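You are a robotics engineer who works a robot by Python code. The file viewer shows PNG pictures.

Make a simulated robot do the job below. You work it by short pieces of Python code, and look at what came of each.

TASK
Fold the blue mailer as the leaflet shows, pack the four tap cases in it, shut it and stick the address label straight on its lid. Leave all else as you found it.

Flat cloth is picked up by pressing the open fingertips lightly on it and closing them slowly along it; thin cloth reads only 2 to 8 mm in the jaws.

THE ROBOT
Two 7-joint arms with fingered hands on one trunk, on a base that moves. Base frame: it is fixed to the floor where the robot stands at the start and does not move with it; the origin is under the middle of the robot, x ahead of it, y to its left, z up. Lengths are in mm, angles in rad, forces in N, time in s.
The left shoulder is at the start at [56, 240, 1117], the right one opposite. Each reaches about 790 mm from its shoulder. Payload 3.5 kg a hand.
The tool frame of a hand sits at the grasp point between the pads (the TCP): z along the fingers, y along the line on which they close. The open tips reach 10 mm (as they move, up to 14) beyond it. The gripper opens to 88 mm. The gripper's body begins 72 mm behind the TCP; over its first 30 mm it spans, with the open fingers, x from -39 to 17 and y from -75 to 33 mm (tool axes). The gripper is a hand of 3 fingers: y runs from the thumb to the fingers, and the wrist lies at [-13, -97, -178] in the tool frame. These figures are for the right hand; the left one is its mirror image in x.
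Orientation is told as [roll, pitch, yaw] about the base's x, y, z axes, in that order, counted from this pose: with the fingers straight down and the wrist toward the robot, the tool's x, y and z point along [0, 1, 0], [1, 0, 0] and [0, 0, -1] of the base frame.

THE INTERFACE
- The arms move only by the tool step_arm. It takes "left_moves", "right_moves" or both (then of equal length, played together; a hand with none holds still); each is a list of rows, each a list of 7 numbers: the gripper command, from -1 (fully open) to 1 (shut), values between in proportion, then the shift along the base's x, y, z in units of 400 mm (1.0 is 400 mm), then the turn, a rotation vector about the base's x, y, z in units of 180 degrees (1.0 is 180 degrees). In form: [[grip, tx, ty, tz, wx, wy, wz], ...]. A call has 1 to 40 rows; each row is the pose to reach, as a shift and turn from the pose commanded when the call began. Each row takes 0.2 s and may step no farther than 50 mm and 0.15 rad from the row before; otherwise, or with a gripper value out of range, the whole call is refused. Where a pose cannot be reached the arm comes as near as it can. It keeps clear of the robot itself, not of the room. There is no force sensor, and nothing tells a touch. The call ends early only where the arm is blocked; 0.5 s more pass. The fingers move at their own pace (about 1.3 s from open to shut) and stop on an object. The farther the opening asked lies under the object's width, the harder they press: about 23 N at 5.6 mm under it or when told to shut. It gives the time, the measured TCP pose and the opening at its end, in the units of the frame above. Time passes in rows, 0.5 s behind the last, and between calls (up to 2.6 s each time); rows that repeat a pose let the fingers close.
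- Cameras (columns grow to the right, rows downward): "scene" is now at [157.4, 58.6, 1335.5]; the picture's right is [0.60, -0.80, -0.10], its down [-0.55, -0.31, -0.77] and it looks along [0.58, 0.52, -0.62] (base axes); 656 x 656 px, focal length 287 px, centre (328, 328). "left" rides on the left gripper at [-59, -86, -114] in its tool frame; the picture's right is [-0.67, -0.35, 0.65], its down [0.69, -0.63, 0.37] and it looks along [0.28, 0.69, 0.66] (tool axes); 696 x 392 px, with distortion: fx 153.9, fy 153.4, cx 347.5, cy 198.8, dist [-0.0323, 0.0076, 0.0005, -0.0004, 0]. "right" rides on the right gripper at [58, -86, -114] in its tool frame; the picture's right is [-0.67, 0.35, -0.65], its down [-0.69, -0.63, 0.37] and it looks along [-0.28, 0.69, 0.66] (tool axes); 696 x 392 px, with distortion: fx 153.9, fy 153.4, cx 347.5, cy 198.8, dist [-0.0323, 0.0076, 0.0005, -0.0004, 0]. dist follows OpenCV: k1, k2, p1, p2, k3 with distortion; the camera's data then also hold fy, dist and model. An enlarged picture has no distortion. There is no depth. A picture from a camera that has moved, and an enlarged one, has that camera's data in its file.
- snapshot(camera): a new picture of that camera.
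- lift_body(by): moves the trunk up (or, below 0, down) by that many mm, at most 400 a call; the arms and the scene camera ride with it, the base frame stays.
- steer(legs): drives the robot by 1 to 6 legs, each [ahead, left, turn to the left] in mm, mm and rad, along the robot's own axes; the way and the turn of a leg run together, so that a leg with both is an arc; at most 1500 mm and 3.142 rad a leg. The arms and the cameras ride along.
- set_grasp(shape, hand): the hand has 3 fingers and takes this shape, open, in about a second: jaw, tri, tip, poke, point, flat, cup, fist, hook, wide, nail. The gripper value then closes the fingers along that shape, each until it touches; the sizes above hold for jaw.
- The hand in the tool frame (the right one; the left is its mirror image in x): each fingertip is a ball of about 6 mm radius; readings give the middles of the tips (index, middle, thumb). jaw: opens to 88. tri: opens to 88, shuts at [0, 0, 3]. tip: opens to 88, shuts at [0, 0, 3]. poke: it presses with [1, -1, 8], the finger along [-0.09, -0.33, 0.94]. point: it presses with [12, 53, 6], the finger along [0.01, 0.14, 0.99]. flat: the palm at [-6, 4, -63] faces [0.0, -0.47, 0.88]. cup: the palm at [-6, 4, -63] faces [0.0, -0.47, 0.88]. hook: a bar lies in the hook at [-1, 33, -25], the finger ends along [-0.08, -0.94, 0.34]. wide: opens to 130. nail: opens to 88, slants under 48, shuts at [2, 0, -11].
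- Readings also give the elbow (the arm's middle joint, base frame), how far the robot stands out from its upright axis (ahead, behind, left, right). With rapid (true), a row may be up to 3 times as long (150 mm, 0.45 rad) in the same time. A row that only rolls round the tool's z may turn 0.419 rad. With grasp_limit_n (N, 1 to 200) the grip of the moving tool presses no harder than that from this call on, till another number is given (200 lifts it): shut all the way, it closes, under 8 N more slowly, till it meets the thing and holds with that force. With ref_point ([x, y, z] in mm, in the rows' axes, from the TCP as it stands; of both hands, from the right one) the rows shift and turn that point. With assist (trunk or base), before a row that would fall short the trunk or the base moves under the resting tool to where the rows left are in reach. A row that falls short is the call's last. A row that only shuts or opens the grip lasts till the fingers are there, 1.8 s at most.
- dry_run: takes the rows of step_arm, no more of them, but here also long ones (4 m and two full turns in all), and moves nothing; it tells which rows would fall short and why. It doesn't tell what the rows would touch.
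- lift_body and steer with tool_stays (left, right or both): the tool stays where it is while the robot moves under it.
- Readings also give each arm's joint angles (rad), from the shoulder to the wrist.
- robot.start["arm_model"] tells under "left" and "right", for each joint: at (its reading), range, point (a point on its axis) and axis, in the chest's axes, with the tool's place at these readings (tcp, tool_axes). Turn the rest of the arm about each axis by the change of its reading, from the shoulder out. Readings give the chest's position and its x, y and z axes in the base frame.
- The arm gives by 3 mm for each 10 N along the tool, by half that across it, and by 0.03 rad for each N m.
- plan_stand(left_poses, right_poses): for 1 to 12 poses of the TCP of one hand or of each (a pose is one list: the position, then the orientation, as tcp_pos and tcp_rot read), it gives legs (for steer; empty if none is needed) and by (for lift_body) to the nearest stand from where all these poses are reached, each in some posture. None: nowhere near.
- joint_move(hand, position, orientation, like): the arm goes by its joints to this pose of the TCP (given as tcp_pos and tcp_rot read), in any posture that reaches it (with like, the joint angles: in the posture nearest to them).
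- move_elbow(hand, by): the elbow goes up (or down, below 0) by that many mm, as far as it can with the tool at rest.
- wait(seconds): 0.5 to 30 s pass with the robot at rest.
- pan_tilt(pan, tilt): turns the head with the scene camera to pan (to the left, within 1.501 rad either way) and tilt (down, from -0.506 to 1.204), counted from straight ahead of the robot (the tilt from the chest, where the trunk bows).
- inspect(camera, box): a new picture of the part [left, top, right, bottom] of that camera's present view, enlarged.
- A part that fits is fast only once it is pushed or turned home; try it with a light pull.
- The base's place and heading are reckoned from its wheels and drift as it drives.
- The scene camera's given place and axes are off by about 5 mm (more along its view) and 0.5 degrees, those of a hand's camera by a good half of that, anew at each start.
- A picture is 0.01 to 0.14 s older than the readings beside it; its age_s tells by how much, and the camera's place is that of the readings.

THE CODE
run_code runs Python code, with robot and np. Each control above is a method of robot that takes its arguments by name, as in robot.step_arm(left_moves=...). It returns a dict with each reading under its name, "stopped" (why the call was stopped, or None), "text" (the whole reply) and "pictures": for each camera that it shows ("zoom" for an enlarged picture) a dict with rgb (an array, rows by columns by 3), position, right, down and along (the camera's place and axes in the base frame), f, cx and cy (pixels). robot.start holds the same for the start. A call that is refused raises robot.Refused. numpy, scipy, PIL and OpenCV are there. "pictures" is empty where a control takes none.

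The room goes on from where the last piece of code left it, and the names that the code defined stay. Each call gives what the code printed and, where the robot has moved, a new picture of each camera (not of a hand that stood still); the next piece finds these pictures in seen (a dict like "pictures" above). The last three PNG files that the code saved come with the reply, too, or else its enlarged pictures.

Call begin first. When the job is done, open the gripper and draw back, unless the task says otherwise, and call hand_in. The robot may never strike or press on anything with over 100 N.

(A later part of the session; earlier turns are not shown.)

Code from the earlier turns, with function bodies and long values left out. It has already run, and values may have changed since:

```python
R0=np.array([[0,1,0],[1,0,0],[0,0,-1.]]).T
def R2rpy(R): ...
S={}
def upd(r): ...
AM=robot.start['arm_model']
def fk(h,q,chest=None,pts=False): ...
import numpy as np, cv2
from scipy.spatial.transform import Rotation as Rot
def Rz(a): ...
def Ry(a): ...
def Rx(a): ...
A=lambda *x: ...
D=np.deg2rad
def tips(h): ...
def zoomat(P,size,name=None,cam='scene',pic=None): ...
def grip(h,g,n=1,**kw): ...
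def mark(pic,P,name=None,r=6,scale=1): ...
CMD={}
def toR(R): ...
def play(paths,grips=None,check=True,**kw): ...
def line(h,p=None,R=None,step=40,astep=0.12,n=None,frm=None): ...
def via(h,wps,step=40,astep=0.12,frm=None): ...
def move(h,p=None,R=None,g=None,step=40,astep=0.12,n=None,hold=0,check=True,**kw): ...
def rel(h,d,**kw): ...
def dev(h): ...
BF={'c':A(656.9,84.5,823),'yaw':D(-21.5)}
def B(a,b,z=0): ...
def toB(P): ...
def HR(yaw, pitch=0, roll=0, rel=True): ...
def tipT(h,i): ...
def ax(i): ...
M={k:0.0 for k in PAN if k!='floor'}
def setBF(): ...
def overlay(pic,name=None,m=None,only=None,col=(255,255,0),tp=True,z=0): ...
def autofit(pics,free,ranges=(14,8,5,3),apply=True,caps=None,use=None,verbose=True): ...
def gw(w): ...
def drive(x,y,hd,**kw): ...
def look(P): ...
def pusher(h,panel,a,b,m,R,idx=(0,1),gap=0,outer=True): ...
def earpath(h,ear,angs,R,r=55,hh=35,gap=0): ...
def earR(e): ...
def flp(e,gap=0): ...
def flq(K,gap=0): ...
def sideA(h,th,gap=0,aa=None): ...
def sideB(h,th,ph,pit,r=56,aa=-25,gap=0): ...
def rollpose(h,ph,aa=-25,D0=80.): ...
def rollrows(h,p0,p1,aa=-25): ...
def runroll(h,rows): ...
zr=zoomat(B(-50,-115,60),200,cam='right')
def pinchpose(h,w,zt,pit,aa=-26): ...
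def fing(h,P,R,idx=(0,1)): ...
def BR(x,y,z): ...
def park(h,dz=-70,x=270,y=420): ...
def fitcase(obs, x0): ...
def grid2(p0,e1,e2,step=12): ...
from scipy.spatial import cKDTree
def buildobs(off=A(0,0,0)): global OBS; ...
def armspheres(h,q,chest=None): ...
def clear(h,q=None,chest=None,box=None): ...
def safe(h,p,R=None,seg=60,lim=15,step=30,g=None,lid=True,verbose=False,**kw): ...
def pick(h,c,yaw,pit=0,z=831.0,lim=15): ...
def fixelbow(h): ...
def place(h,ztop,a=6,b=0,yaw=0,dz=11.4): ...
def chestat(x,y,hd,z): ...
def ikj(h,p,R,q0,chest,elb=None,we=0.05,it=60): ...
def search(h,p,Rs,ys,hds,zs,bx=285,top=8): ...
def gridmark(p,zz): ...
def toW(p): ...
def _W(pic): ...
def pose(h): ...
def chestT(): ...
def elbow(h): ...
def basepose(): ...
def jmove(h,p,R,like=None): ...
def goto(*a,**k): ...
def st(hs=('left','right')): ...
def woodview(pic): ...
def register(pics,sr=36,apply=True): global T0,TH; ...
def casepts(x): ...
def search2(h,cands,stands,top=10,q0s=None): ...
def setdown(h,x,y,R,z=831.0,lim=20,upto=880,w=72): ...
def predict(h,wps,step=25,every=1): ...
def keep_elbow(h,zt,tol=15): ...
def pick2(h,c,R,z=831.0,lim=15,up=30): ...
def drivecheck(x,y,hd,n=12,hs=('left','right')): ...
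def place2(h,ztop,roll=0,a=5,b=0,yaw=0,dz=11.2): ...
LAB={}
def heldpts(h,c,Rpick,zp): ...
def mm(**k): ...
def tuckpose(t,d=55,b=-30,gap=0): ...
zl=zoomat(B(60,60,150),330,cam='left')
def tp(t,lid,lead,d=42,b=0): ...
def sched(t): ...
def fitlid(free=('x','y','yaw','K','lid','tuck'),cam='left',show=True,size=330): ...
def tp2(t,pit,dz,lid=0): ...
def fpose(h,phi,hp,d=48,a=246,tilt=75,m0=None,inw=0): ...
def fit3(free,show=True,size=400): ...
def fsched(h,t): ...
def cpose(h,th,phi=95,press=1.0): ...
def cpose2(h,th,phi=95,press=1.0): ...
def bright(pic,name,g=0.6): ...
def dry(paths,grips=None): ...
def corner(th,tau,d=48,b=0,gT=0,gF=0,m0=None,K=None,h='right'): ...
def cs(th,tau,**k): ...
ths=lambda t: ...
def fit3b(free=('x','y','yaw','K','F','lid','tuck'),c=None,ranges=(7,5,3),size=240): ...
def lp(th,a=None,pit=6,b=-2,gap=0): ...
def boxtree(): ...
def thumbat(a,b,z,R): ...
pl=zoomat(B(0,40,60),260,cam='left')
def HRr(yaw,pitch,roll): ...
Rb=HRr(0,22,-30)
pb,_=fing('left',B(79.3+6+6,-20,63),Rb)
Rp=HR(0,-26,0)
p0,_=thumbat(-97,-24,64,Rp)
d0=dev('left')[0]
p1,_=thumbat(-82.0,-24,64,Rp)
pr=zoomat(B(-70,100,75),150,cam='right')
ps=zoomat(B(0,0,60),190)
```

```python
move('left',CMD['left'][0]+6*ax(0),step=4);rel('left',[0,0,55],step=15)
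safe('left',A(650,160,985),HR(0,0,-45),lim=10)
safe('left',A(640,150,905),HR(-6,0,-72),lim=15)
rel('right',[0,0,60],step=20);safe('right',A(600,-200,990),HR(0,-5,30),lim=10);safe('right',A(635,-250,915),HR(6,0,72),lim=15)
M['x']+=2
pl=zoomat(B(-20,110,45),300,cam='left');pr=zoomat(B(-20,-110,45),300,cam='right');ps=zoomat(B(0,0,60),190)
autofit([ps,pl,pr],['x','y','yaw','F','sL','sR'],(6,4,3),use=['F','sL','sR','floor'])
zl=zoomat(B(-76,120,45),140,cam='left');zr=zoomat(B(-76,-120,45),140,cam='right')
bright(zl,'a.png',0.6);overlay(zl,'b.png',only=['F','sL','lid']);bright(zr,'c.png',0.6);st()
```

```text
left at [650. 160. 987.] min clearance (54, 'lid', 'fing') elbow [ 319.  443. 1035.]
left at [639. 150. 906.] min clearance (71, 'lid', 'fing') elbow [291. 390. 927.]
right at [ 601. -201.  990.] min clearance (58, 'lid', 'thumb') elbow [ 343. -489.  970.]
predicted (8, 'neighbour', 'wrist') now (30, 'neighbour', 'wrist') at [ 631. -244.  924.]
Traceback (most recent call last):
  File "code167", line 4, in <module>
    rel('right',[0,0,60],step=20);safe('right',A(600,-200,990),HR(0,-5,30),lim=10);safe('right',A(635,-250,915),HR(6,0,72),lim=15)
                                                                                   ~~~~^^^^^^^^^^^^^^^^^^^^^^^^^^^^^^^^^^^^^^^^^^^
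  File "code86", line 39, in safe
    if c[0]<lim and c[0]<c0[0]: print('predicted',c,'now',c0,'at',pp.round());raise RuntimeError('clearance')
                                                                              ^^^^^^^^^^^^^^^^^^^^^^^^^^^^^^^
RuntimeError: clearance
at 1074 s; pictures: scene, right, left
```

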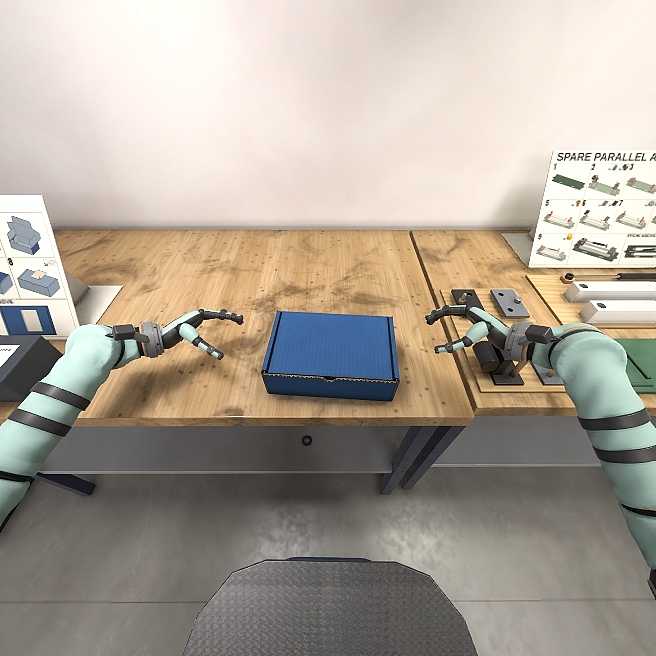

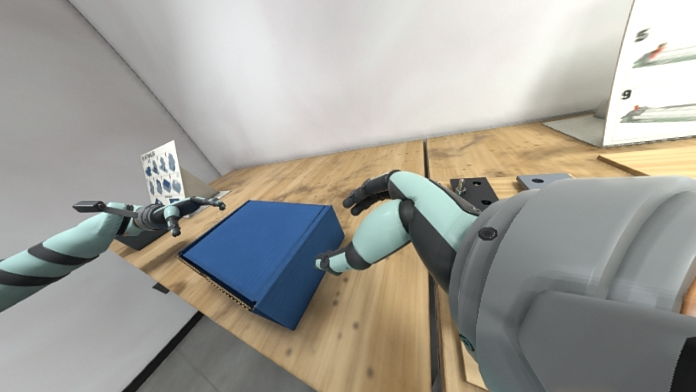

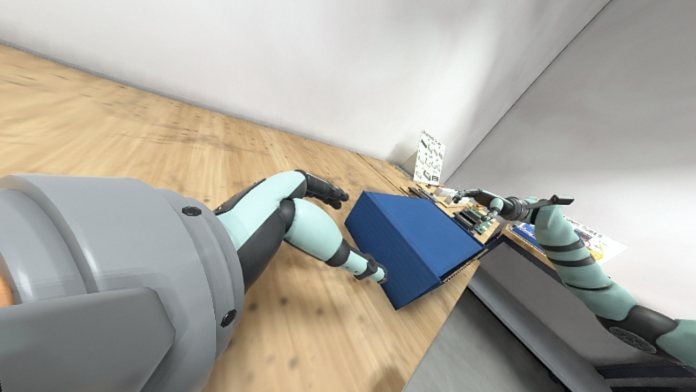

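```python
rel('right',[0,10,30],step=15)
M['x']+=2
pl=zoomat(B(-20,110,45),300,cam='left');pr=zoomat(B(-20,-110,45),300,cam='right');ps=zoomat(B(0,0,60),190)
autofit([ps,pl,pr],['x','y','yaw','F','sL','sR'],(6,4,3),use=['F','sL','sR','floor'])
zl=zoomat(B(-76,120,45),140,cam='left');zr=zoomat(B(-76,-120,45),160,cam='right')
bright(zl,'a.png',0.6);overlay(zl,'b.png',only=['F','sL','lid']);bright(zr,'c.png',0.6);st()
```

```text
{'x': 630.5, 'y': -50.5, 'yaw': -3.4, 'F': 87.2, 'sL': 89.8, 'sR': 90.1} n 100 med 0.21 inl {'F': 28, 'sL': 35, 'sR': 24}
left [638.7 148.7 907.2] [-72.1  -0.4 -10.3] w 79.6 jaw elb [290. 389. 931.] q [ 0.44  0.79 -0.17  1.58  2.24 -1.05  0.48]
right [ 628.1 -228.1  963.4] [61.8 -0.9 -0.2] w 58.3 jaw elb [ 279. -470.  911.] q [ 0.4   0.68  0.01  1.96  1.62 -1.18  1.1 ]
stopped None t 1074.8 base [114. -49.] -0.2 chest [ 135.  -49. 1135.]
at 1075 s; pictures: scene, right, a.png, b.png, c.png
```

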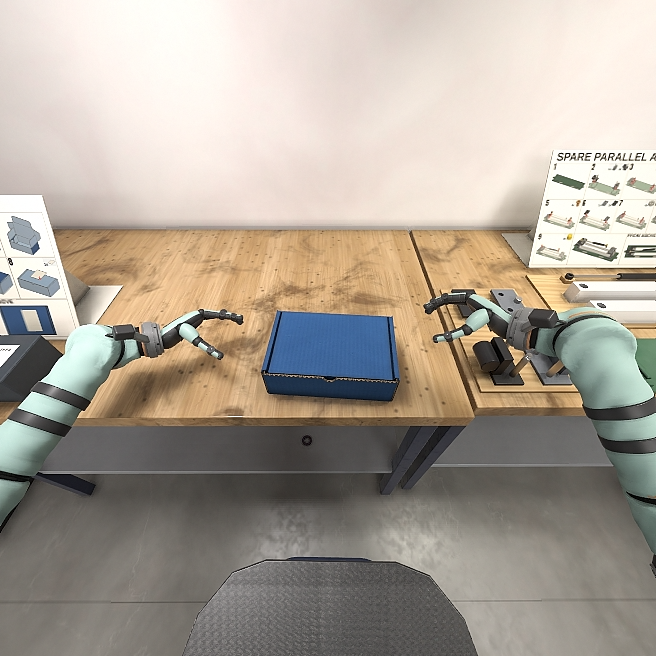

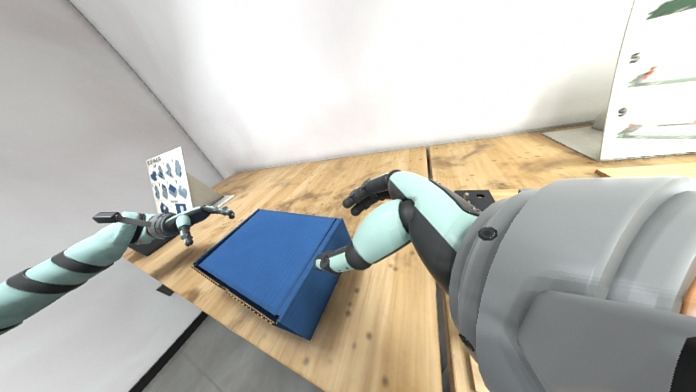

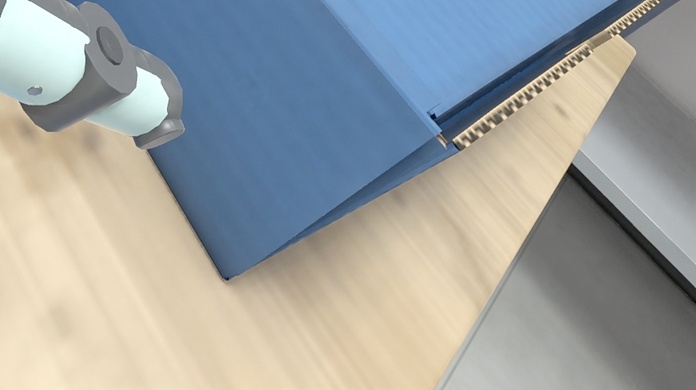

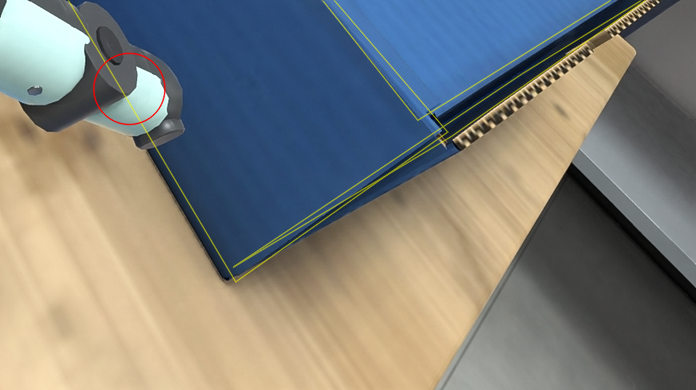

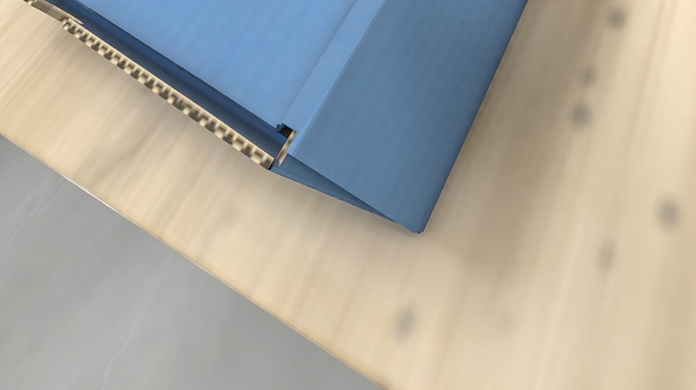

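```python
Rb=HRr(0,22,-30);Rp=HR(0,-26,0)
pb,_=fing('left',B(79.3+6+6,-5,66),Rb)
safe('left',A(660,130,985),Rb,lim=15);safe('left',pb+A(0,0,50),Rb,lim=10);keep_elbow('left',1060,40)
move('left',pb,Rb,step=10);d0=dev('left')[0]
move('left',pb-6*ax(0)-d0,Rb,step=3)
p0,_=thumbat(-99,-26,68,Rp)
safe('right',p0+A(20,-50,70),Rp,lim=10);safe('right',p0+A(0,0,25),Rp,lim=3);move('right',p0,Rp,step=8)
print(dev('left'),toB(tips('left')).round(1),dev('right'),toB(tips('right')).round(1))
def Fcorner(name): 
    pr=zoomat(B(-78,118,70),90,cam='right');bright(pr,name,0.7);return pr
Fcorner('a.png')
p1,_=thumbat(-81,-26,68,Rp);pl0=CMD['left'][0]
play({'right':line('right',p1,Rp,n=7),'left':[(pl0,Rb)]*4+line('left',pl0-4*ax(0),Rb,n=3)})
print(dev('left'),toB(tips('left')).round(1),dev('right'),toB(tips('right')).round(1))
Fcorner('b.png');bright(zoomat(B(-76,0,70),260,cam='left'),'c.png',0.7)
```

```text
left at [659. 129. 988.] min clearance (68, 'lid', 'fing') elbow [ 407.  395. 1087.]
left at [678. -52. 957.] min clearance (43, 'lid', 'fing') elbow [ 473.  272. 1069.]
   elbow [ 473.  272. 1069.] (43, 'lid', 'fing') [ 1.33  0.63 -0.86  1.43  1.78 -1.46  1.38]
right at [ 583. -123.  979.] min clearance (58, 'lid', 'thumb') elbow [ 385. -345.  917.]
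right at [562. -73. 933.] min clearance (33, 'lid', 'thumb') elbow [ 375. -320.  906.]
(array([-1.4, -0. ,  1.6]), array([-0.1, -0.3, -0.2])) [[ 83.8 -11.2  69.9]
 [ 84.4  -0.3  62.7]
 [ -2.5  10.6  97.8]] (array([ 1.5,  1.2, -0.3]), array([0.1, 0.2, 0.4])) [[-34.2 -19.9  98.3]
 [-33.8 -34.8  99.3]
 [-97.6 -24.9  67.8]]
(array([0.1, 0.4, 1.7]), array([ 0.1, -0.4, -0.1])) [[ 83.5 -11.5  68.4]
 [ 83.6   0.3  60.8]
 [ -5.1  11.   97.9]] (array([ 0.6, -0.6,  0.4]), array([-0. ,  0.6,  0.3])) [[-17.  -21.7  98.7]
 [-16.6 -36.5  99.8]
 [-83.5 -26.4  68.6]]
at 1094 s; pictures: scene, right, left, a.png, b.png, c.png
```

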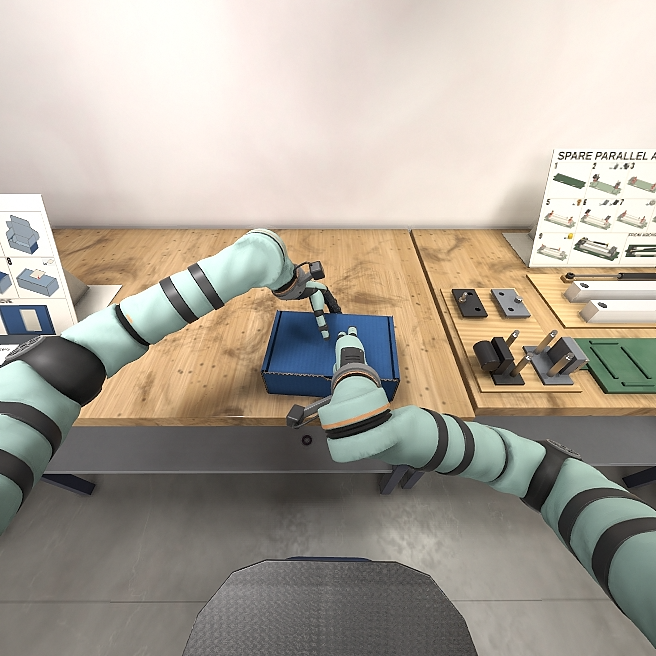

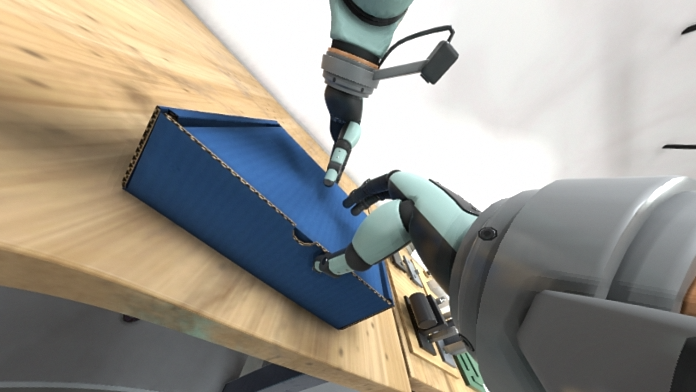

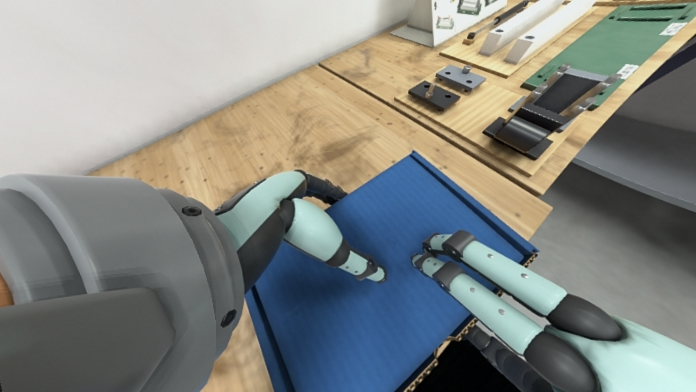

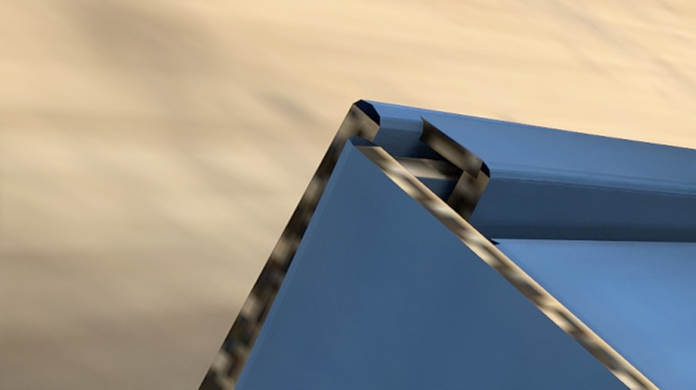

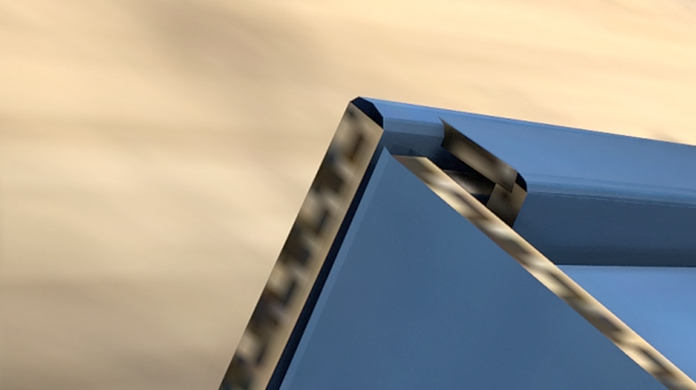

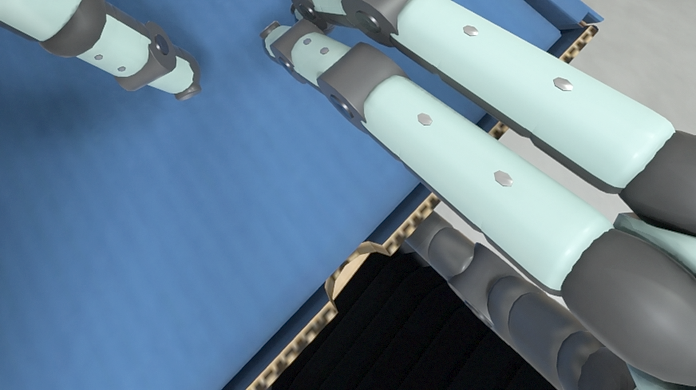

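```python
upd(robot.wait(seconds=3))
play({'right':line('right',p0,Rp,n=7),'left':line('left',pl0+6*ax(0),Rb,n=7)})
Fcorner('a.png')
rel('left',[0,0,55],step=15);safe('left',A(650,160,985),HR(0,0,-45),lim=10);safe('left',A(640,150,915),HR(-6,0,-72),lim=15)
rel('right',[0,0,60],step=20);safe('right',A(590,-230,1010),HR(0,-5,30),lim=10)
M['F']=89
pl=zoomat(B(-20,110,45),300,cam='left');ps=zoomat(B(0,0,60),190)
autofit([ps,pl],['x','y','yaw','F'],(6,4,3),use=['F','sL','sR','floor'])
bright(zoomat(B(-76,120,45),140,cam='left'),'b.png',0.6);bright(ps,'c.png',0.7)
```

```text
left at [648. 160. 988.] min clearance (55, 'lid', 'fing') elbow [ 319.  444. 1041.]
left at [639. 148. 918.] min clearance (74, 'lid', 'fing') elbow [290. 396. 939.]
right at [ 592. -229. 1011.] min clearance (68, 'lid', 'thumb') elbow [ 345. -428.  917.]
{'x': 631.3, 'y': -50.0, 'yaw': -3.0, 'F': 89.0} n 72 med 0.19 inl {'F': 28, 'sL': 29, 'sR': 13}
at 1112 s; pictures: scene, right, left, a.png, b.png, c.png
```

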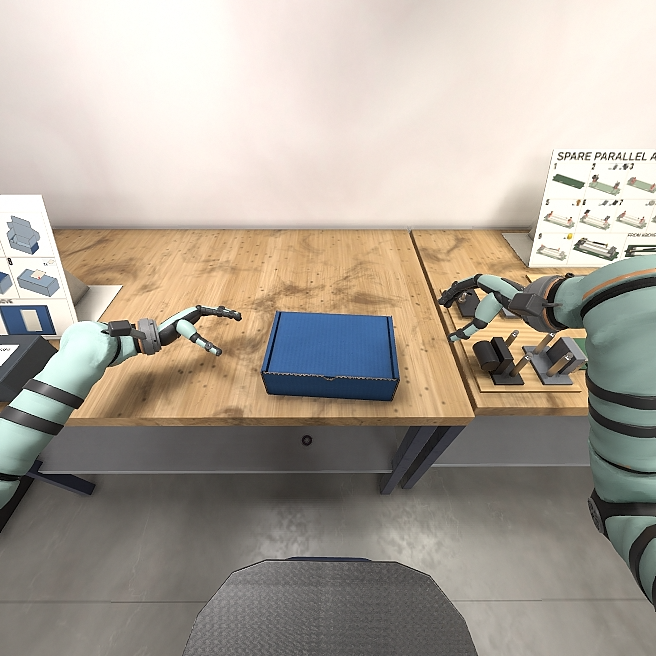

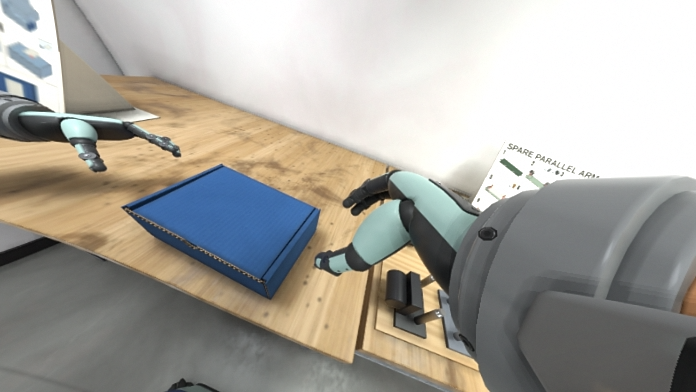

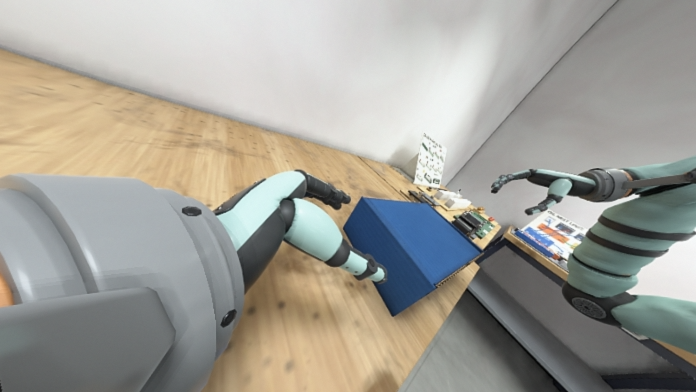

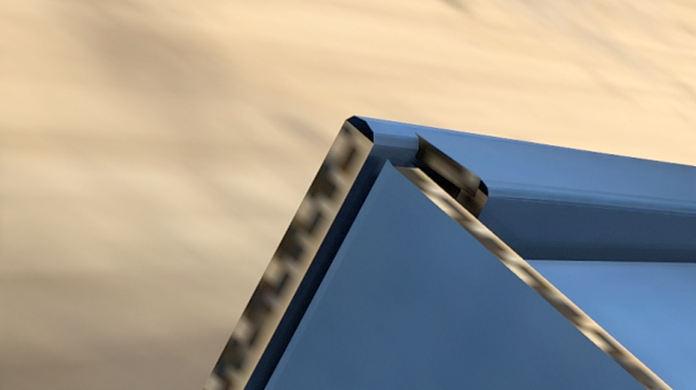

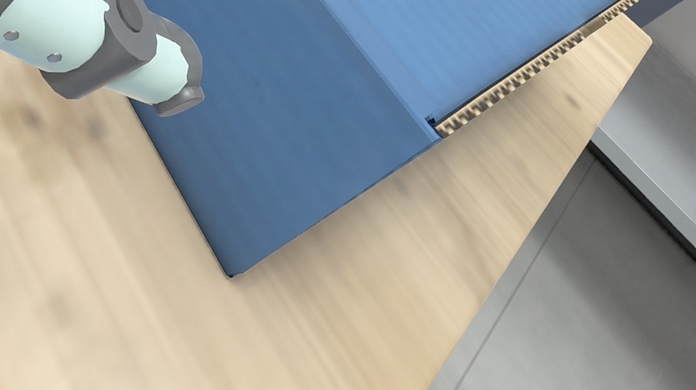

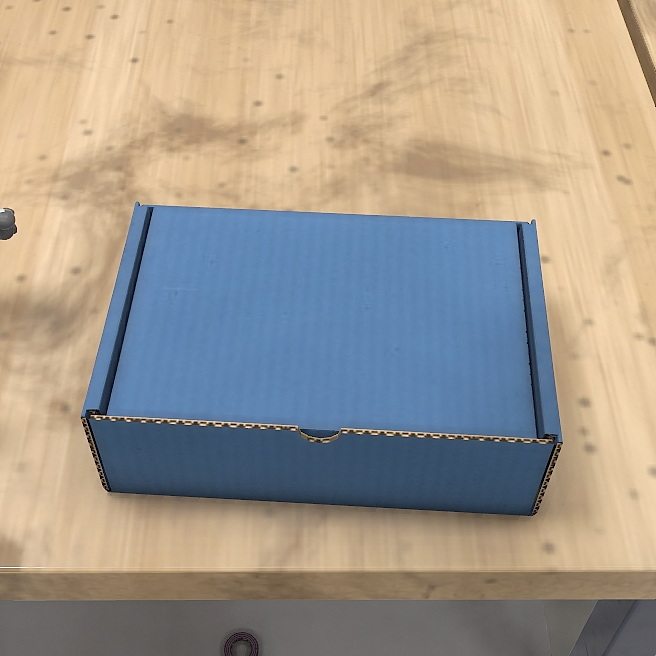

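```python
BOXM=dict(M)
safe('left',A(640,170,1000),HR(0,0,-45,rel=False),lim=15)
safe('left',A(570,190,1010),HR(0,-25,-10,rel=False),lim=15)
safe('right',A(570,-280,1010),HR(0,-5,10,rel=False),lim=15);st()
Lc=np.mean([LAB[k][0] for k in LAB],0);Ln=(LAB['NL'][0]+LAB['NR'][0])/2;Lf=(LAB['FL'][0]+LAB['FR'][0])/2
Lyaw=np.rad2deg(np.arctan2(*(Lf-Ln)[[1,0]]));print(Lc,Ln,Lyaw)
Rlab=HR(Lyaw,-90,0,rel=False)
res=search2('left',[('lab',Ln+A(10,0,0),Rlab),('pre',Ln+A(-40,0,0),Rlab)],[(x,y,0,1130) for x in(-30,30) for y in(350,430,500)],top=14,q0s=[np.array(S['left_joint angles'],float),A(1.39,0.48,-1.51,1.82,0.08,-2.26,2.52)])
```

```text
left at [ 639.  169. 1003.] min clearance (97, 'lid', 'fing') elbow [ 302.  458. 1067.]
DRY: ['left hand would fall short: row 2 (row 2: joint 4 at its end (1 is at the shoulder); short by 4.0 mm and 0.035 rad; another posture of the arm reaches the last pose; with assist the robot looks for a place from which the rows are in reach)']
Traceback (most recent call last):
  File "code171", line 3, in <module>
    safe('left',A(570,190,1010),HR(0,-25,-10,rel=False),lim=15)
    ~~~~^^^^^^^^^^^^^^^^^^^^^^^^^^^^^^^^^^^^^^^^^^^^^^^^^^^^^^^
  File "code86", line 40, in safe
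    play({h:path[i:i+k]},**kw);c=clear(h,box=bt);worst=min(worst,c)
    ~~~~^^^^^^^^^^^^^^^^^^^^^^
  File "code24", line 22, in play
    print('DRY:',[l for l in t.split('\n') if 'fall short' in l]); raise RuntimeError('unreachable')
                                                                   ^^^^^^^^^^^^^^^^^^^^^^^^^^^^^^^^^
RuntimeError: unreachable
at 1118 s; pictures: scene, left
```

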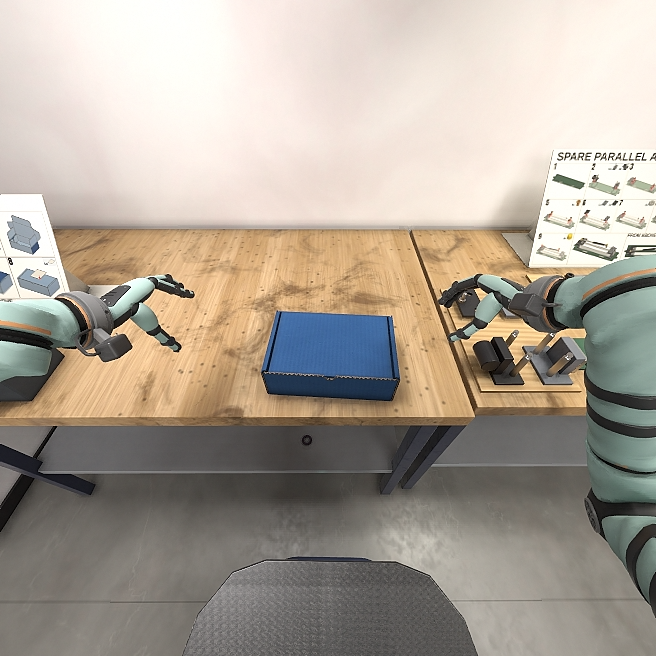

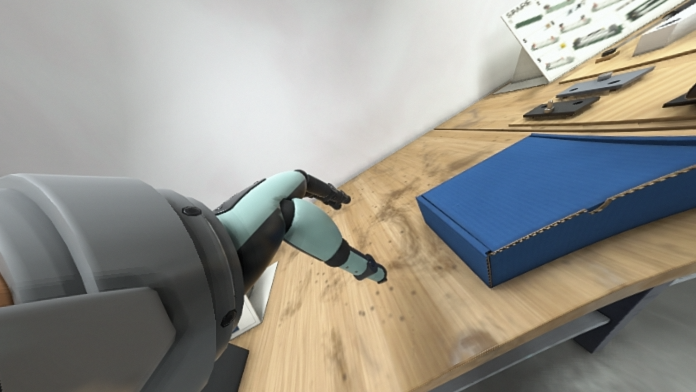

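```python
st()
Lc=np.mean([LAB[k][0] for k in LAB],0);Ln=(LAB['NL'][0]+LAB['NR'][0])/2;Lf=(LAB['FL'][0]+LAB['FR'][0])/2
Lyaw=np.rad2deg(np.arctan2(*(Lf-Ln)[[1,0]]));print(Lc,Ln,Lyaw)
Rlab=HR(Lyaw,-90,0,rel=False)
res=search2('left',[('lab',Ln+A(10,0,0),Rlab)],[(x,y,0,1130) for x in(-80,-30,20) for y in(350,430,500)],top=9,q0s=[np.array(S['left_joint angles'],float),A(1.39,0.48,-1.51,1.82,0.08,-2.26,2.52)])
for r in res[:60:4]: print(r[2:])
```

```text
left [ 586.9  185.3 1009.5] [-19.2 -19.    1.4] w 79.9 jaw elb [ 266.  477. 1096.] q [ 0.49  1.43 -0.24  2.41  1.09 -1.15  1.61]
right [ 591.7 -230.5 1010.4] [30.2 -4.8 -3.2] w 54.8 jaw elb [ 345. -423.  914.] q [ 0.63  0.54  0.08  2.29  1.54 -2.15  1.62]
stopped None t 1118.2 base [114. -49.] -0.2 chest [ 134.  -49. 1134.]
[563.10287142 589.9768606  895.83489875] [506.41739926 588.71951051 895.08353126] 1.2706790593019806
left 10
   ((26, 'dispenser', 'thumb'), 'lab', (-80, 500, 0, 1130), 509, [1.06, 0.51, -1.59, 1.34, -0.51, -2.07, 2.9], [237.0, 811.0, 962.0], np.float64(0.11))
   ((26, 'dispenser', 'thumb'), 'lab', (-30, 430, 0, 1130), 459, [0.99, 0.74, -1.63, 1.62, -0.51, -2.21, 2.95], [262.0, 812.0, 974.0], np.float64(0.05))
   ((26, 'dispenser', 'thumb'), 'lab', (-30, 500, 0, 1130), 475, [1.03, 0.56, -1.64, 1.53, -0.46, -2.24, 2.88], [279.0, 828.0, 959.0], np.float64(0.12))
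   ((26, 'dispenser', 'thumb'), 'lab', (20, 430, 0, 1130), 427, [0.94, 0.78, -1.68, 1.77, -0.48, -2.37, 2.95], [299.0, 825.0, 970.0], np.float64(0.05))
   ((26, 'dispenser', 'thumb'), 'lab', (20, 500, 0, 1130), 444, [1.03, 0.58, -1.74, 1.69, -0.31, -2.49, 2.95], [327.0, 835.0, 960.0], np.float64(0.05))
((-80, 500, 0, 1130), 509, [1.06, 0.51, -1.59, 1.34, -0.51, -2.07, 2.9], [237.0, 811.0, 962.0], np.float64(0.11))
((-30, 500, 0, 1130), 475, [1.06, 0.55, -1.69, 1.53, -0.38, -2.3, 2.93], [285.0, 825.0, 965.0], np.float64(0.07))
((20, 500, 0, 1130), 444, [0.99, 0.58, -1.69, 1.69, -0.42, -2.4, 2.88], [318.0, 840.0, 952.0], np.float64(0.12))
at 1118 s; pictures: none, as the robot has not moved
```

```python
def families(h,p,R,sd,n=60,top=8):
    ch=chestat(*sd);rg=np.array(AM[h]['range']);rs=np.random.RandomState(1);out=[]
    for i in range(n):
        q0=rs.uniform(rg[:,0]*0.8,rg[:,1]*0.8);q0[0]=rs.uniform(-0.3,1.6);q0[1]=rs.uniform(0,1.3);q0[2]=rs.uniform(-1.8,1);q0[3]=1.6
        q,e=ikj(h,p,R,q0,ch,it=50)
        if e<1.5: out.append((np.minimum(q-rg[:,0],rg[:,1]-q).min().round(2),q.round(2).tolist(),fk(h,q,ch,True)[2][3].round().tolist(),clear(h,q,ch)))
    out.sort(key=lambda r:-r[0]);kept=[]
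    for r in out:
        if all(np.abs(np.array(r[1])-k[1]).max()>0.45 for k in kept): kept.append(r)
    for r in kept[:top]: print('   ',r)
Rinv=Rx(D(180))@HR(0,-90,0,rel=False)
for nm,R in(('thumb below',Rlab),('thumb above',Rinv)):
    for sd in((-30,330,0,1130),(-30,450,0,1130),(-30,400,0,1040)):
        print(nm,sd);families('left',Ln+A(10,0,0),R,sd,top=4)
```

```text
thumb below (-30, 330, 0, 1130)
    (np.float64(0.9), [0.22, 0.55, -0.44, 1.62, 0.73, 1.06, -0.92], [82.0, 711.0, 862.0], (26, 'dispenser', 'thumb'))
    (np.float64(0.88), [0.57, 0.91, -1.1, 1.64, 1.04, 1.69, -1.31], [167.0, 775.0, 946.0], (26, 'dispenser', 'thumb'))
    (np.float64(0.65), [0.14, 0.25, -0.12, 1.61, 0.27, 0.8, -0.51], [56.0, 637.0, 831.0], (26, 'dispenser', 'thumb'))
    (np.float64(0.44), [0.14, 0.04, 0.09, 1.61, -0.19, 0.74, -0.14], [53.0, 581.0, 823.0], (26, 'dispenser', 'thumb'))
thumb below (-30, 450, 0, 1130)
    (np.float64(0.92), [0.58, 0.59, -1.04, 1.59, 0.99, 1.58, -1.5], [180.0, 818.0, 891.0], (26, 'dispenser', 'thumb'))
    (np.float64(0.73), [0.32, 0.33, -0.6, 1.58, 0.72, 1.11, -1.19], [108.0, 764.0, 841.0], (26, 'dispenser', 'thumb'))
    (np.float64(0.47), [0.38, 0.41, -0.71, 1.58, -1.64, -1.23, 2.53], [126.0, 784.0, 852.0], (26, 'dispenser', 'thumb'))
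    (np.float64(0.41), [0.62, 0.61, -1.1, 1.59, -1.15, -1.64, 2.6], [189.0, 821.0, 899.0], (26, 'dispenser', 'thumb'))
thumb below (-30, 400, 0, 1040)
    (np.float64(0.49), [0.25, 0.31, -0.28, 2.03, -1.89, -0.64, 2.27], [84.0, 717.0, 738.0], (26, 'dispenser', 'thumb'))
    (np.float64(0.49), [0.23, 0.25, -0.24, 2.02, 0.85, 0.57, -1.12], [78.0, 702.0, 734.0], (26, 'dispenser', 'thumb'))
    (np.float64(0.48), [0.39, 0.64, -0.56, 2.04, 1.15, 1.07, -1.5], [133.0, 797.0, 781.0], (26, 'dispenser', 'thumb'))
    (np.float64(0.47), [0.51, 0.8, -0.74, 2.04, -1.21, -1.32, 2.28], [166.0, 827.0, 814.0], (26, 'dispenser', 'thumb'))
thumb above (-30, 330, 0, 1130)
    (np.float64(0.37), [0.29, 0.23, -0.02, 2.15, 0.55, -1.59, -2.45], [103.0, 631.0, 837.0], (26, 'dispenser', 'fing'))
    (np.float64(0.36), [0.38, 0.73, -0.35, 2.15, 0.63, -1.5, -1.94], [130.0, 754.0, 906.0], (26, 'dispenser', 'fing'))
    (np.float64(0.34), [0.84, 1.22, -1.03, 2.18, 0.6, -1.32, -1.33], [195.0, 818.0, 1052.0], (26, 'dispenser', 'fing'))
    (np.float64(0.15), [0.29, 0.12, 0.04, 2.15, 2.72, 1.6, -0.38], [102.0, 601.0, 832.0], (26, 'dispenser', 'fing'))
thumb above (-30, 450, 0, 1130)
    (np.float64(0.44), [0.38, 0.05, -0.31, 2.08, 2.39, 1.68, -0.12], [125.0, 687.0, 836.0], (26, 'dispenser', 'fing'))
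    (np.float64(0.43), [0.42, 0.18, -0.39, 2.08, 0.33, -1.72, -2.09], [141.0, 722.0, 843.0], (26, 'dispenser', 'fing'))
    (np.float64(0.42), [0.66, 0.6, -0.73, 2.09, 0.57, -1.78, -1.55], [208.0, 819.0, 911.0], (26, 'dispenser', 'fing'))
    (np.float64(0.4), [1.15, 0.89, -1.32, 2.11, 0.73, -1.69, -1.01], [284.0, 854.0, 1042.0], (26, 'dispenser', 'fing'))
thumb above (-30, 400, 0, 1040)
    (np.float64(0.15), [0.61, -0.15, 0.02, 2.37, 2.15, 2.13, -0.77], [177.0, 573.0, 754.0], (26, 'dispenser', 'fing'))
    (np.float64(0.15), [0.61, -0.06, -0.03, 2.37, 0.55, -2.16, -2.32], [183.0, 600.0, 752.0], (26, 'dispenser', 'fing'))
    (np.float64(0.14), [0.69, 0.5, -0.29, 2.37, 0.9, -2.21, -1.7], [224.0, 749.0, 793.0], (26, 'dispenser', 'fing'))
    (np.float64(0.13), [0.94, 0.97, -0.65, 2.39, 1.03, -2.0, -1.28], [263.0, 839.0, 905.0], (26, 'dispenser', 'fing'))
at 1118 s; pictures: none, as the robot has not moved
```

```python
drivecheck(-230,380,0,20)
drive(-230,380,0);look(A(560,590,890));st()
p,R=pose('left');qL=[0.4,0.55,-0.8,1.6,0.85,1.3,-1.2]
tgt=A(250,589,930);families('left',tgt,Rlab,(-230,380,0,1134),top=3)
jmove('left',tgt,Rlab,like=qL);st()
```

```text
[('left', (141, 'lid', 'thumb', np.float64(0.0))), ('right', (107, 'neighbour', 'fore', np.float64(0.0)))]
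base [-227.  377.] -0.0
left [ 242.4  615.4 1010. ] [-19.3 -18.9   1.5] w 79.9 jaw elb [ -79.  909. 1098.] q [ 0.49  1.44 -0.24  2.41  1.1  -1.15  1.61]
right [ 250.2  200.6 1010.5] [30.2 -4.8 -3.1] w 54.8 jaw elb [  3.   5. 915.] q [ 0.63  0.54  0.08  2.29  1.54 -2.15  1.62]
stopped None t 1123.0 base [-227.  377.] -0.0 chest [-209.  381. 1134.]
    (np.float64(0.59), [-0.03, 0.26, -0.28, 1.92, 0.48, 0.75, -0.82], [-201.0, 688.0, 837.0], (251, 'dispenser', 'thumb'))
    (np.float64(0.58), [0.13, 0.62, -0.61, 1.93, 0.87, 1.16, -1.28], [-147.0, 779.0, 874.0], (251, 'dispenser', 'thumb'))
    (np.float64(0.57), [0.44, 0.89, -1.06, 1.94, 0.98, 1.68, -1.58], [-67.0, 828.0, 934.0], (251, 'dispenser', 'thumb'))
code174:5: UserWarning: Gimbal lock detected. Setting third angle to zero since it is not possible to uniquely determine all angles.
  jmove('left',tgt,Rlab,like=qL);st()
Traceback (most recent call last):
  File "code174", line 5, in <module>
    jmove('left',tgt,Rlab,like=qL);st()
    ~~~~~^^^^^^^^^^^^^^^^^^^^^^^^^
  File "code95", line 16, in jmove
    r=upd(robot.joint_move(hand=h,position=(Mm@(np.array(p,float)-T0)).tolist(),orientation=R2rpy(Mm@toR(R)).tolist(),**kw));sync(h)
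          ~~~~~~~~~~~~~~~~^^^^^^^^^^^^^^^^^^^^^^^^^^^^^^^^^^^^^^^^^^^^^^^^^^^^^^^^^^^^^^^^^^^^^^^^^^^^^^^^^^^^^^^^^^^^^^^^^
Refused: it found no way there; nothing moved
at 1123 s; pictures: scene, right, left
```

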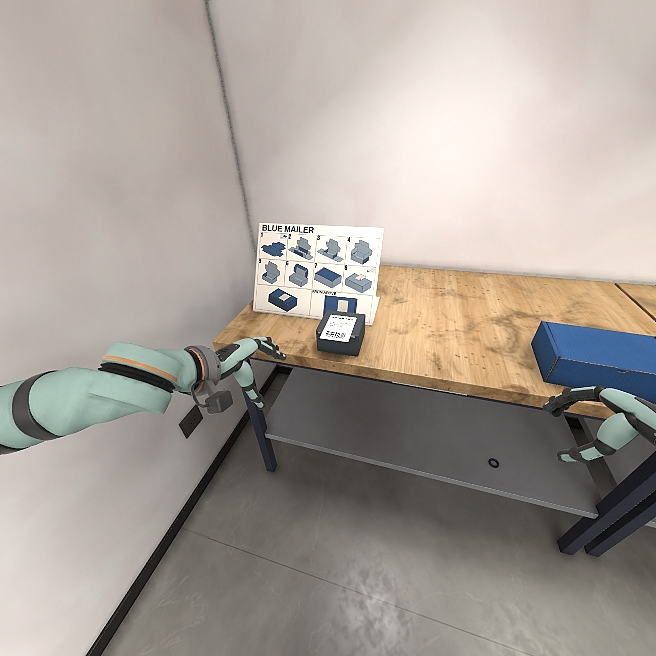

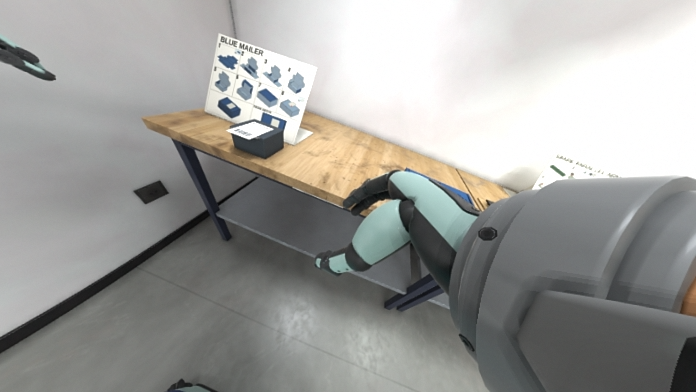

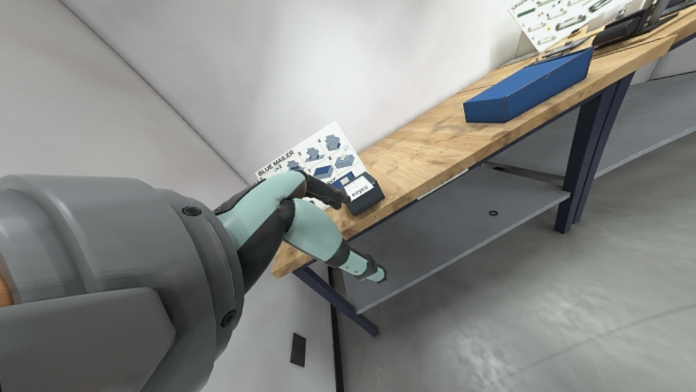

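```python
q0=np.array(S['left_joint angles'],float)
qm=A(0.0,0.55,-0.1,1.95,0.9,0.0,0.0);q1=A(0.05,0.5,-0.45,1.9,0.75,1.0,-1.1)
QS=[q0+(qm-q0)*t for t in(0.33,0.66,1)]+[qm+(q1-qm)*t for t in(0.5,1)]
for q in [q0]+QS:
    p,R=fk('left',q);print(q.round(2),p.round(),np.rad2deg(R2rpy(R)).round(),clear('left',q))
```

```text
[ 0.49  1.44 -0.24  2.41  1.1  -1.15  1.61] [ 240.  615. 1012.] [-19. -19.   1.] (215, 'leftwall', 'upper')
[ 0.33  1.14 -0.19  2.26  1.03 -0.77  1.08] [258. 583. 976.] [-28. -27.  -8.] (221, 'dispenser', 'fing')
[ 0.17  0.85 -0.15  2.11  0.97 -0.39  0.55] [278. 589. 940.] [-35. -42.  -4.] (199, 'dispenser', 'fing')
[ 0.    0.55 -0.1   1.95  0.9   0.    0.  ] [283. 633. 880.] [-38. -54.  14.] (189, 'dispenser', 'fing')
[ 0.02  0.52 -0.28  1.92  0.82  0.5  -0.55] [277. 608. 910.] [-28. -76.  13.] (223, 'dispenser', 'fing')
[ 0.05  0.5  -0.45  1.9   0.75  1.   -1.1 ] [253. 605. 927.] [ 159.  -90. -157.] (248, 'dispenser', 'thumb')
at 1123 s; pictures: none, as the robot has not moved
```

```python
import warnings;warnings.filterwarnings('ignore')
for q in (QS[1],QS[3]):
    p,R=fk('left',q);jmove('left',p,R,like=q);print(np.round(S['left_joint angles'],2),pose('left')[0].round())
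safe('left',A(250,589,900),Rlab,lim=30,g=gw(30));st()
print(np.rad2deg(Rot.from_matrix(pose('left')[1]@Rlab.T).as_rotvec()).round(1))
```

```text
[ 0.16  0.85 -0.14  2.13  0.96 -0.4   0.57] [277. 588. 940.]
Traceback (most recent call last):
  File "code176", line 3, in <module>
    p,R=fk('left',q);jmove('left',p,R,like=q);print(np.round(S['left_joint angles'],2),pose('left')[0].round())
                     ~~~~~^^^^^^^^^^^^^^^^^^^
  File "code95", line 16, in jmove
    r=upd(robot.joint_move(hand=h,position=(Mm@(np.array(p,float)-T0)).tolist(),orientation=R2rpy(Mm@toR(R)).tolist(),**kw));sync(h)
          ~~~~~~~~~~~~~~~~^^^^^^^^^^^^^^^^^^^^^^^^^^^^^^^^^^^^^^^^^^^^^^^^^^^^^^^^^^^^^^^^^^^^^^^^^^^^^^^^^^^^^^^^^^^^^^^^^
Refused: it found no way there; nothing moved
at 1124 s; pictures: scene, left
```

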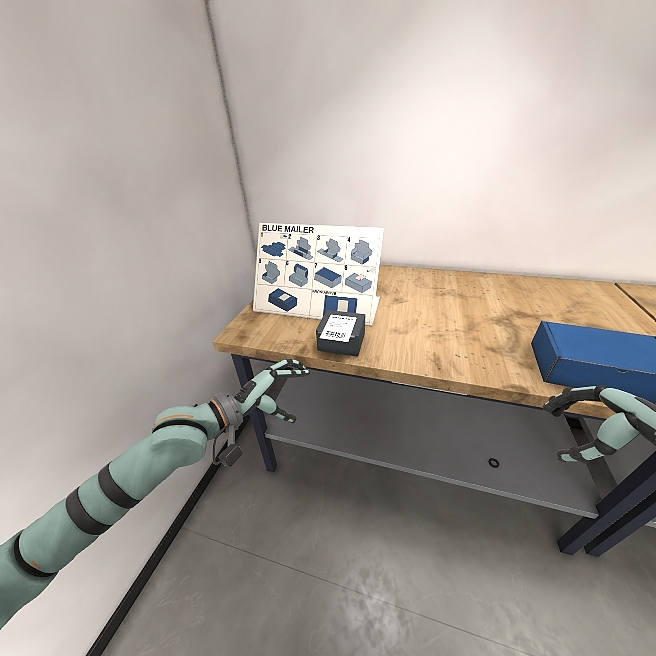

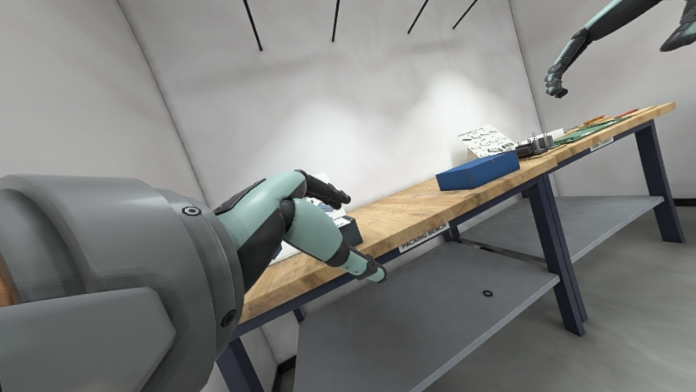

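```python
q0=np.array(S['left_joint angles'],float)
qq=[q0+(qm-q0)*t for t in np.linspace(0.15,1,7)]+[qm+(q1-qm)*t for t in np.linspace(0.07,1,14)]
path=[fk('left',q) for q in qq];path=via('left',[(p,R) for p,R in path])
ok=dry({'left':path})
if ok:
    play({'left':path[:len(path)//2]});st()
    play({'left':path[len(path)//2:]});st()
```

```text
21 ok
left [284.9 619.2 894.4] [-33.7 -64.6  12.6] w 79.9 jaw elb [-187.  753.  857.] q [-0.    0.47 -0.12  1.95  0.49  0.15  0.12]
right [ 250.2  200.2 1010.4] [30.3 -4.8 -3. ] w 54.8 jaw elb [  2.   6. 915.] q [ 0.63  0.54  0.08  2.29  1.54 -2.15  1.62]
stopped None t 1127.6 base [-227.  377.] -0.0 chest [-209.  380. 1134.]
left [255.3 604.6 927.8] [ 123.5  -89.2 -121.2] w 79.9 jaw elb [-211.  639.  828.] q [-0.07  0.06 -0.1   1.9   0.06  0.65 -0.41]
right [ 248.8  200.3 1010.8] [30.3 -4.8 -3. ] w 54.8 jaw elb [  2.   6. 915.] q [ 0.63  0.54  0.08  2.29  1.54 -2.15  1.62]
stopped None t 1130.2 base [-227.  377.] -0.0 chest [-210.  379. 1134.]
at 1130 s; pictures: scene, left
```

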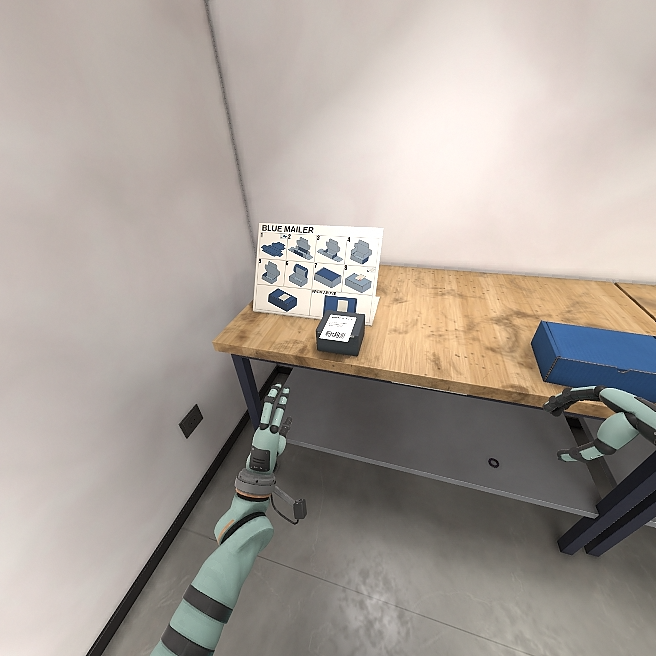

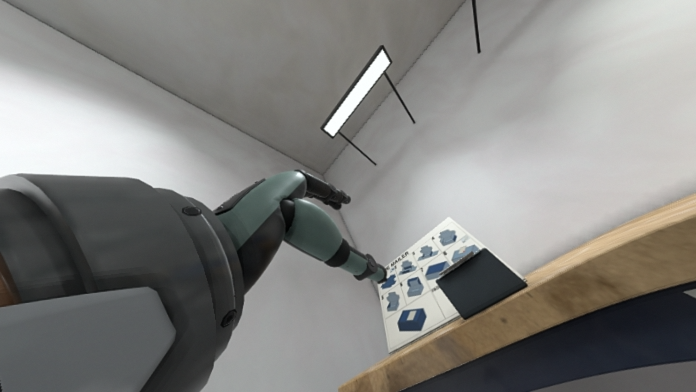

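```python
safe('left',A(250,589,900),Rlab,lim=30,g=gw(30))
drivecheck(-45,380,0,10)
drive(-45,380,0);look(A(620,520,860))
register([zoomat([850,300,820],260),zoomat([620,300,820],260)]);st()
safe('left',A(440,587,895.3),Rlab,lim=20)
LQ=[LAB[k][0] for k in('FL','FR','NR','NL')]
z1=zoomat(Lc-A(20,0,0),110);mark(z1,LQ,'a.png',1.5)
z2=zoomat(Ln,200,cam='left');mark(z2,LQ,'b.png',1.5)
z3=zoomat(Ln+A(20,0,0),120,cam='right');mark(z3,LQ,'c.png',1.5);print(S['left_fingertips'],tips('left').round(1))
```

```text
left at [252. 589. 901.] min clearance (256, 'dispenser', 'thumb') elbow [-214.  631.  829.]
[('left', (74, 'dispenser', 'thumb', np.float64(1.0))), ('right', (173, 'lid', 'fing', np.float64(1.0)))]
base [-44. 385.] 0.1
register: n 408 inliers 383 shift [1.3 6.1] at [963. 299.] rot deg 0.28
left [434.1 594.2 899.3] [ 77.8 -89.6 -75.9] w 27.3 jaw elb [-32. 636. 829.] q [-0.08  0.05 -0.13  1.82  0.02  0.75 -0.44]
right [ 433.1  205.7 1010.8] [30.3 -4.8 -3. ] w 54.8 jaw elb [185.  14. 913.] q [ 0.63  0.54  0.08  2.29  1.54 -2.15  1.62]
stopped None t 1134.4 base [-44. 386.] 0.4 chest [ -25.  385. 1133.]
left at [440. 586. 896.] min clearance (72, 'dispenser', 'thumb') elbow [-24. 631. 827.]
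[[-4.6, 20.7, 4.1], [9.1, 21.5, 3.7], [0.4, -20.9, 2.8]] [[444.6 581.6 917. ]
 [443.9 595.3 917.8]
 [443.2 586.5 875.4]]
at 1135 s; pictures: scene, right, left, a.png, b.png, c.png
```

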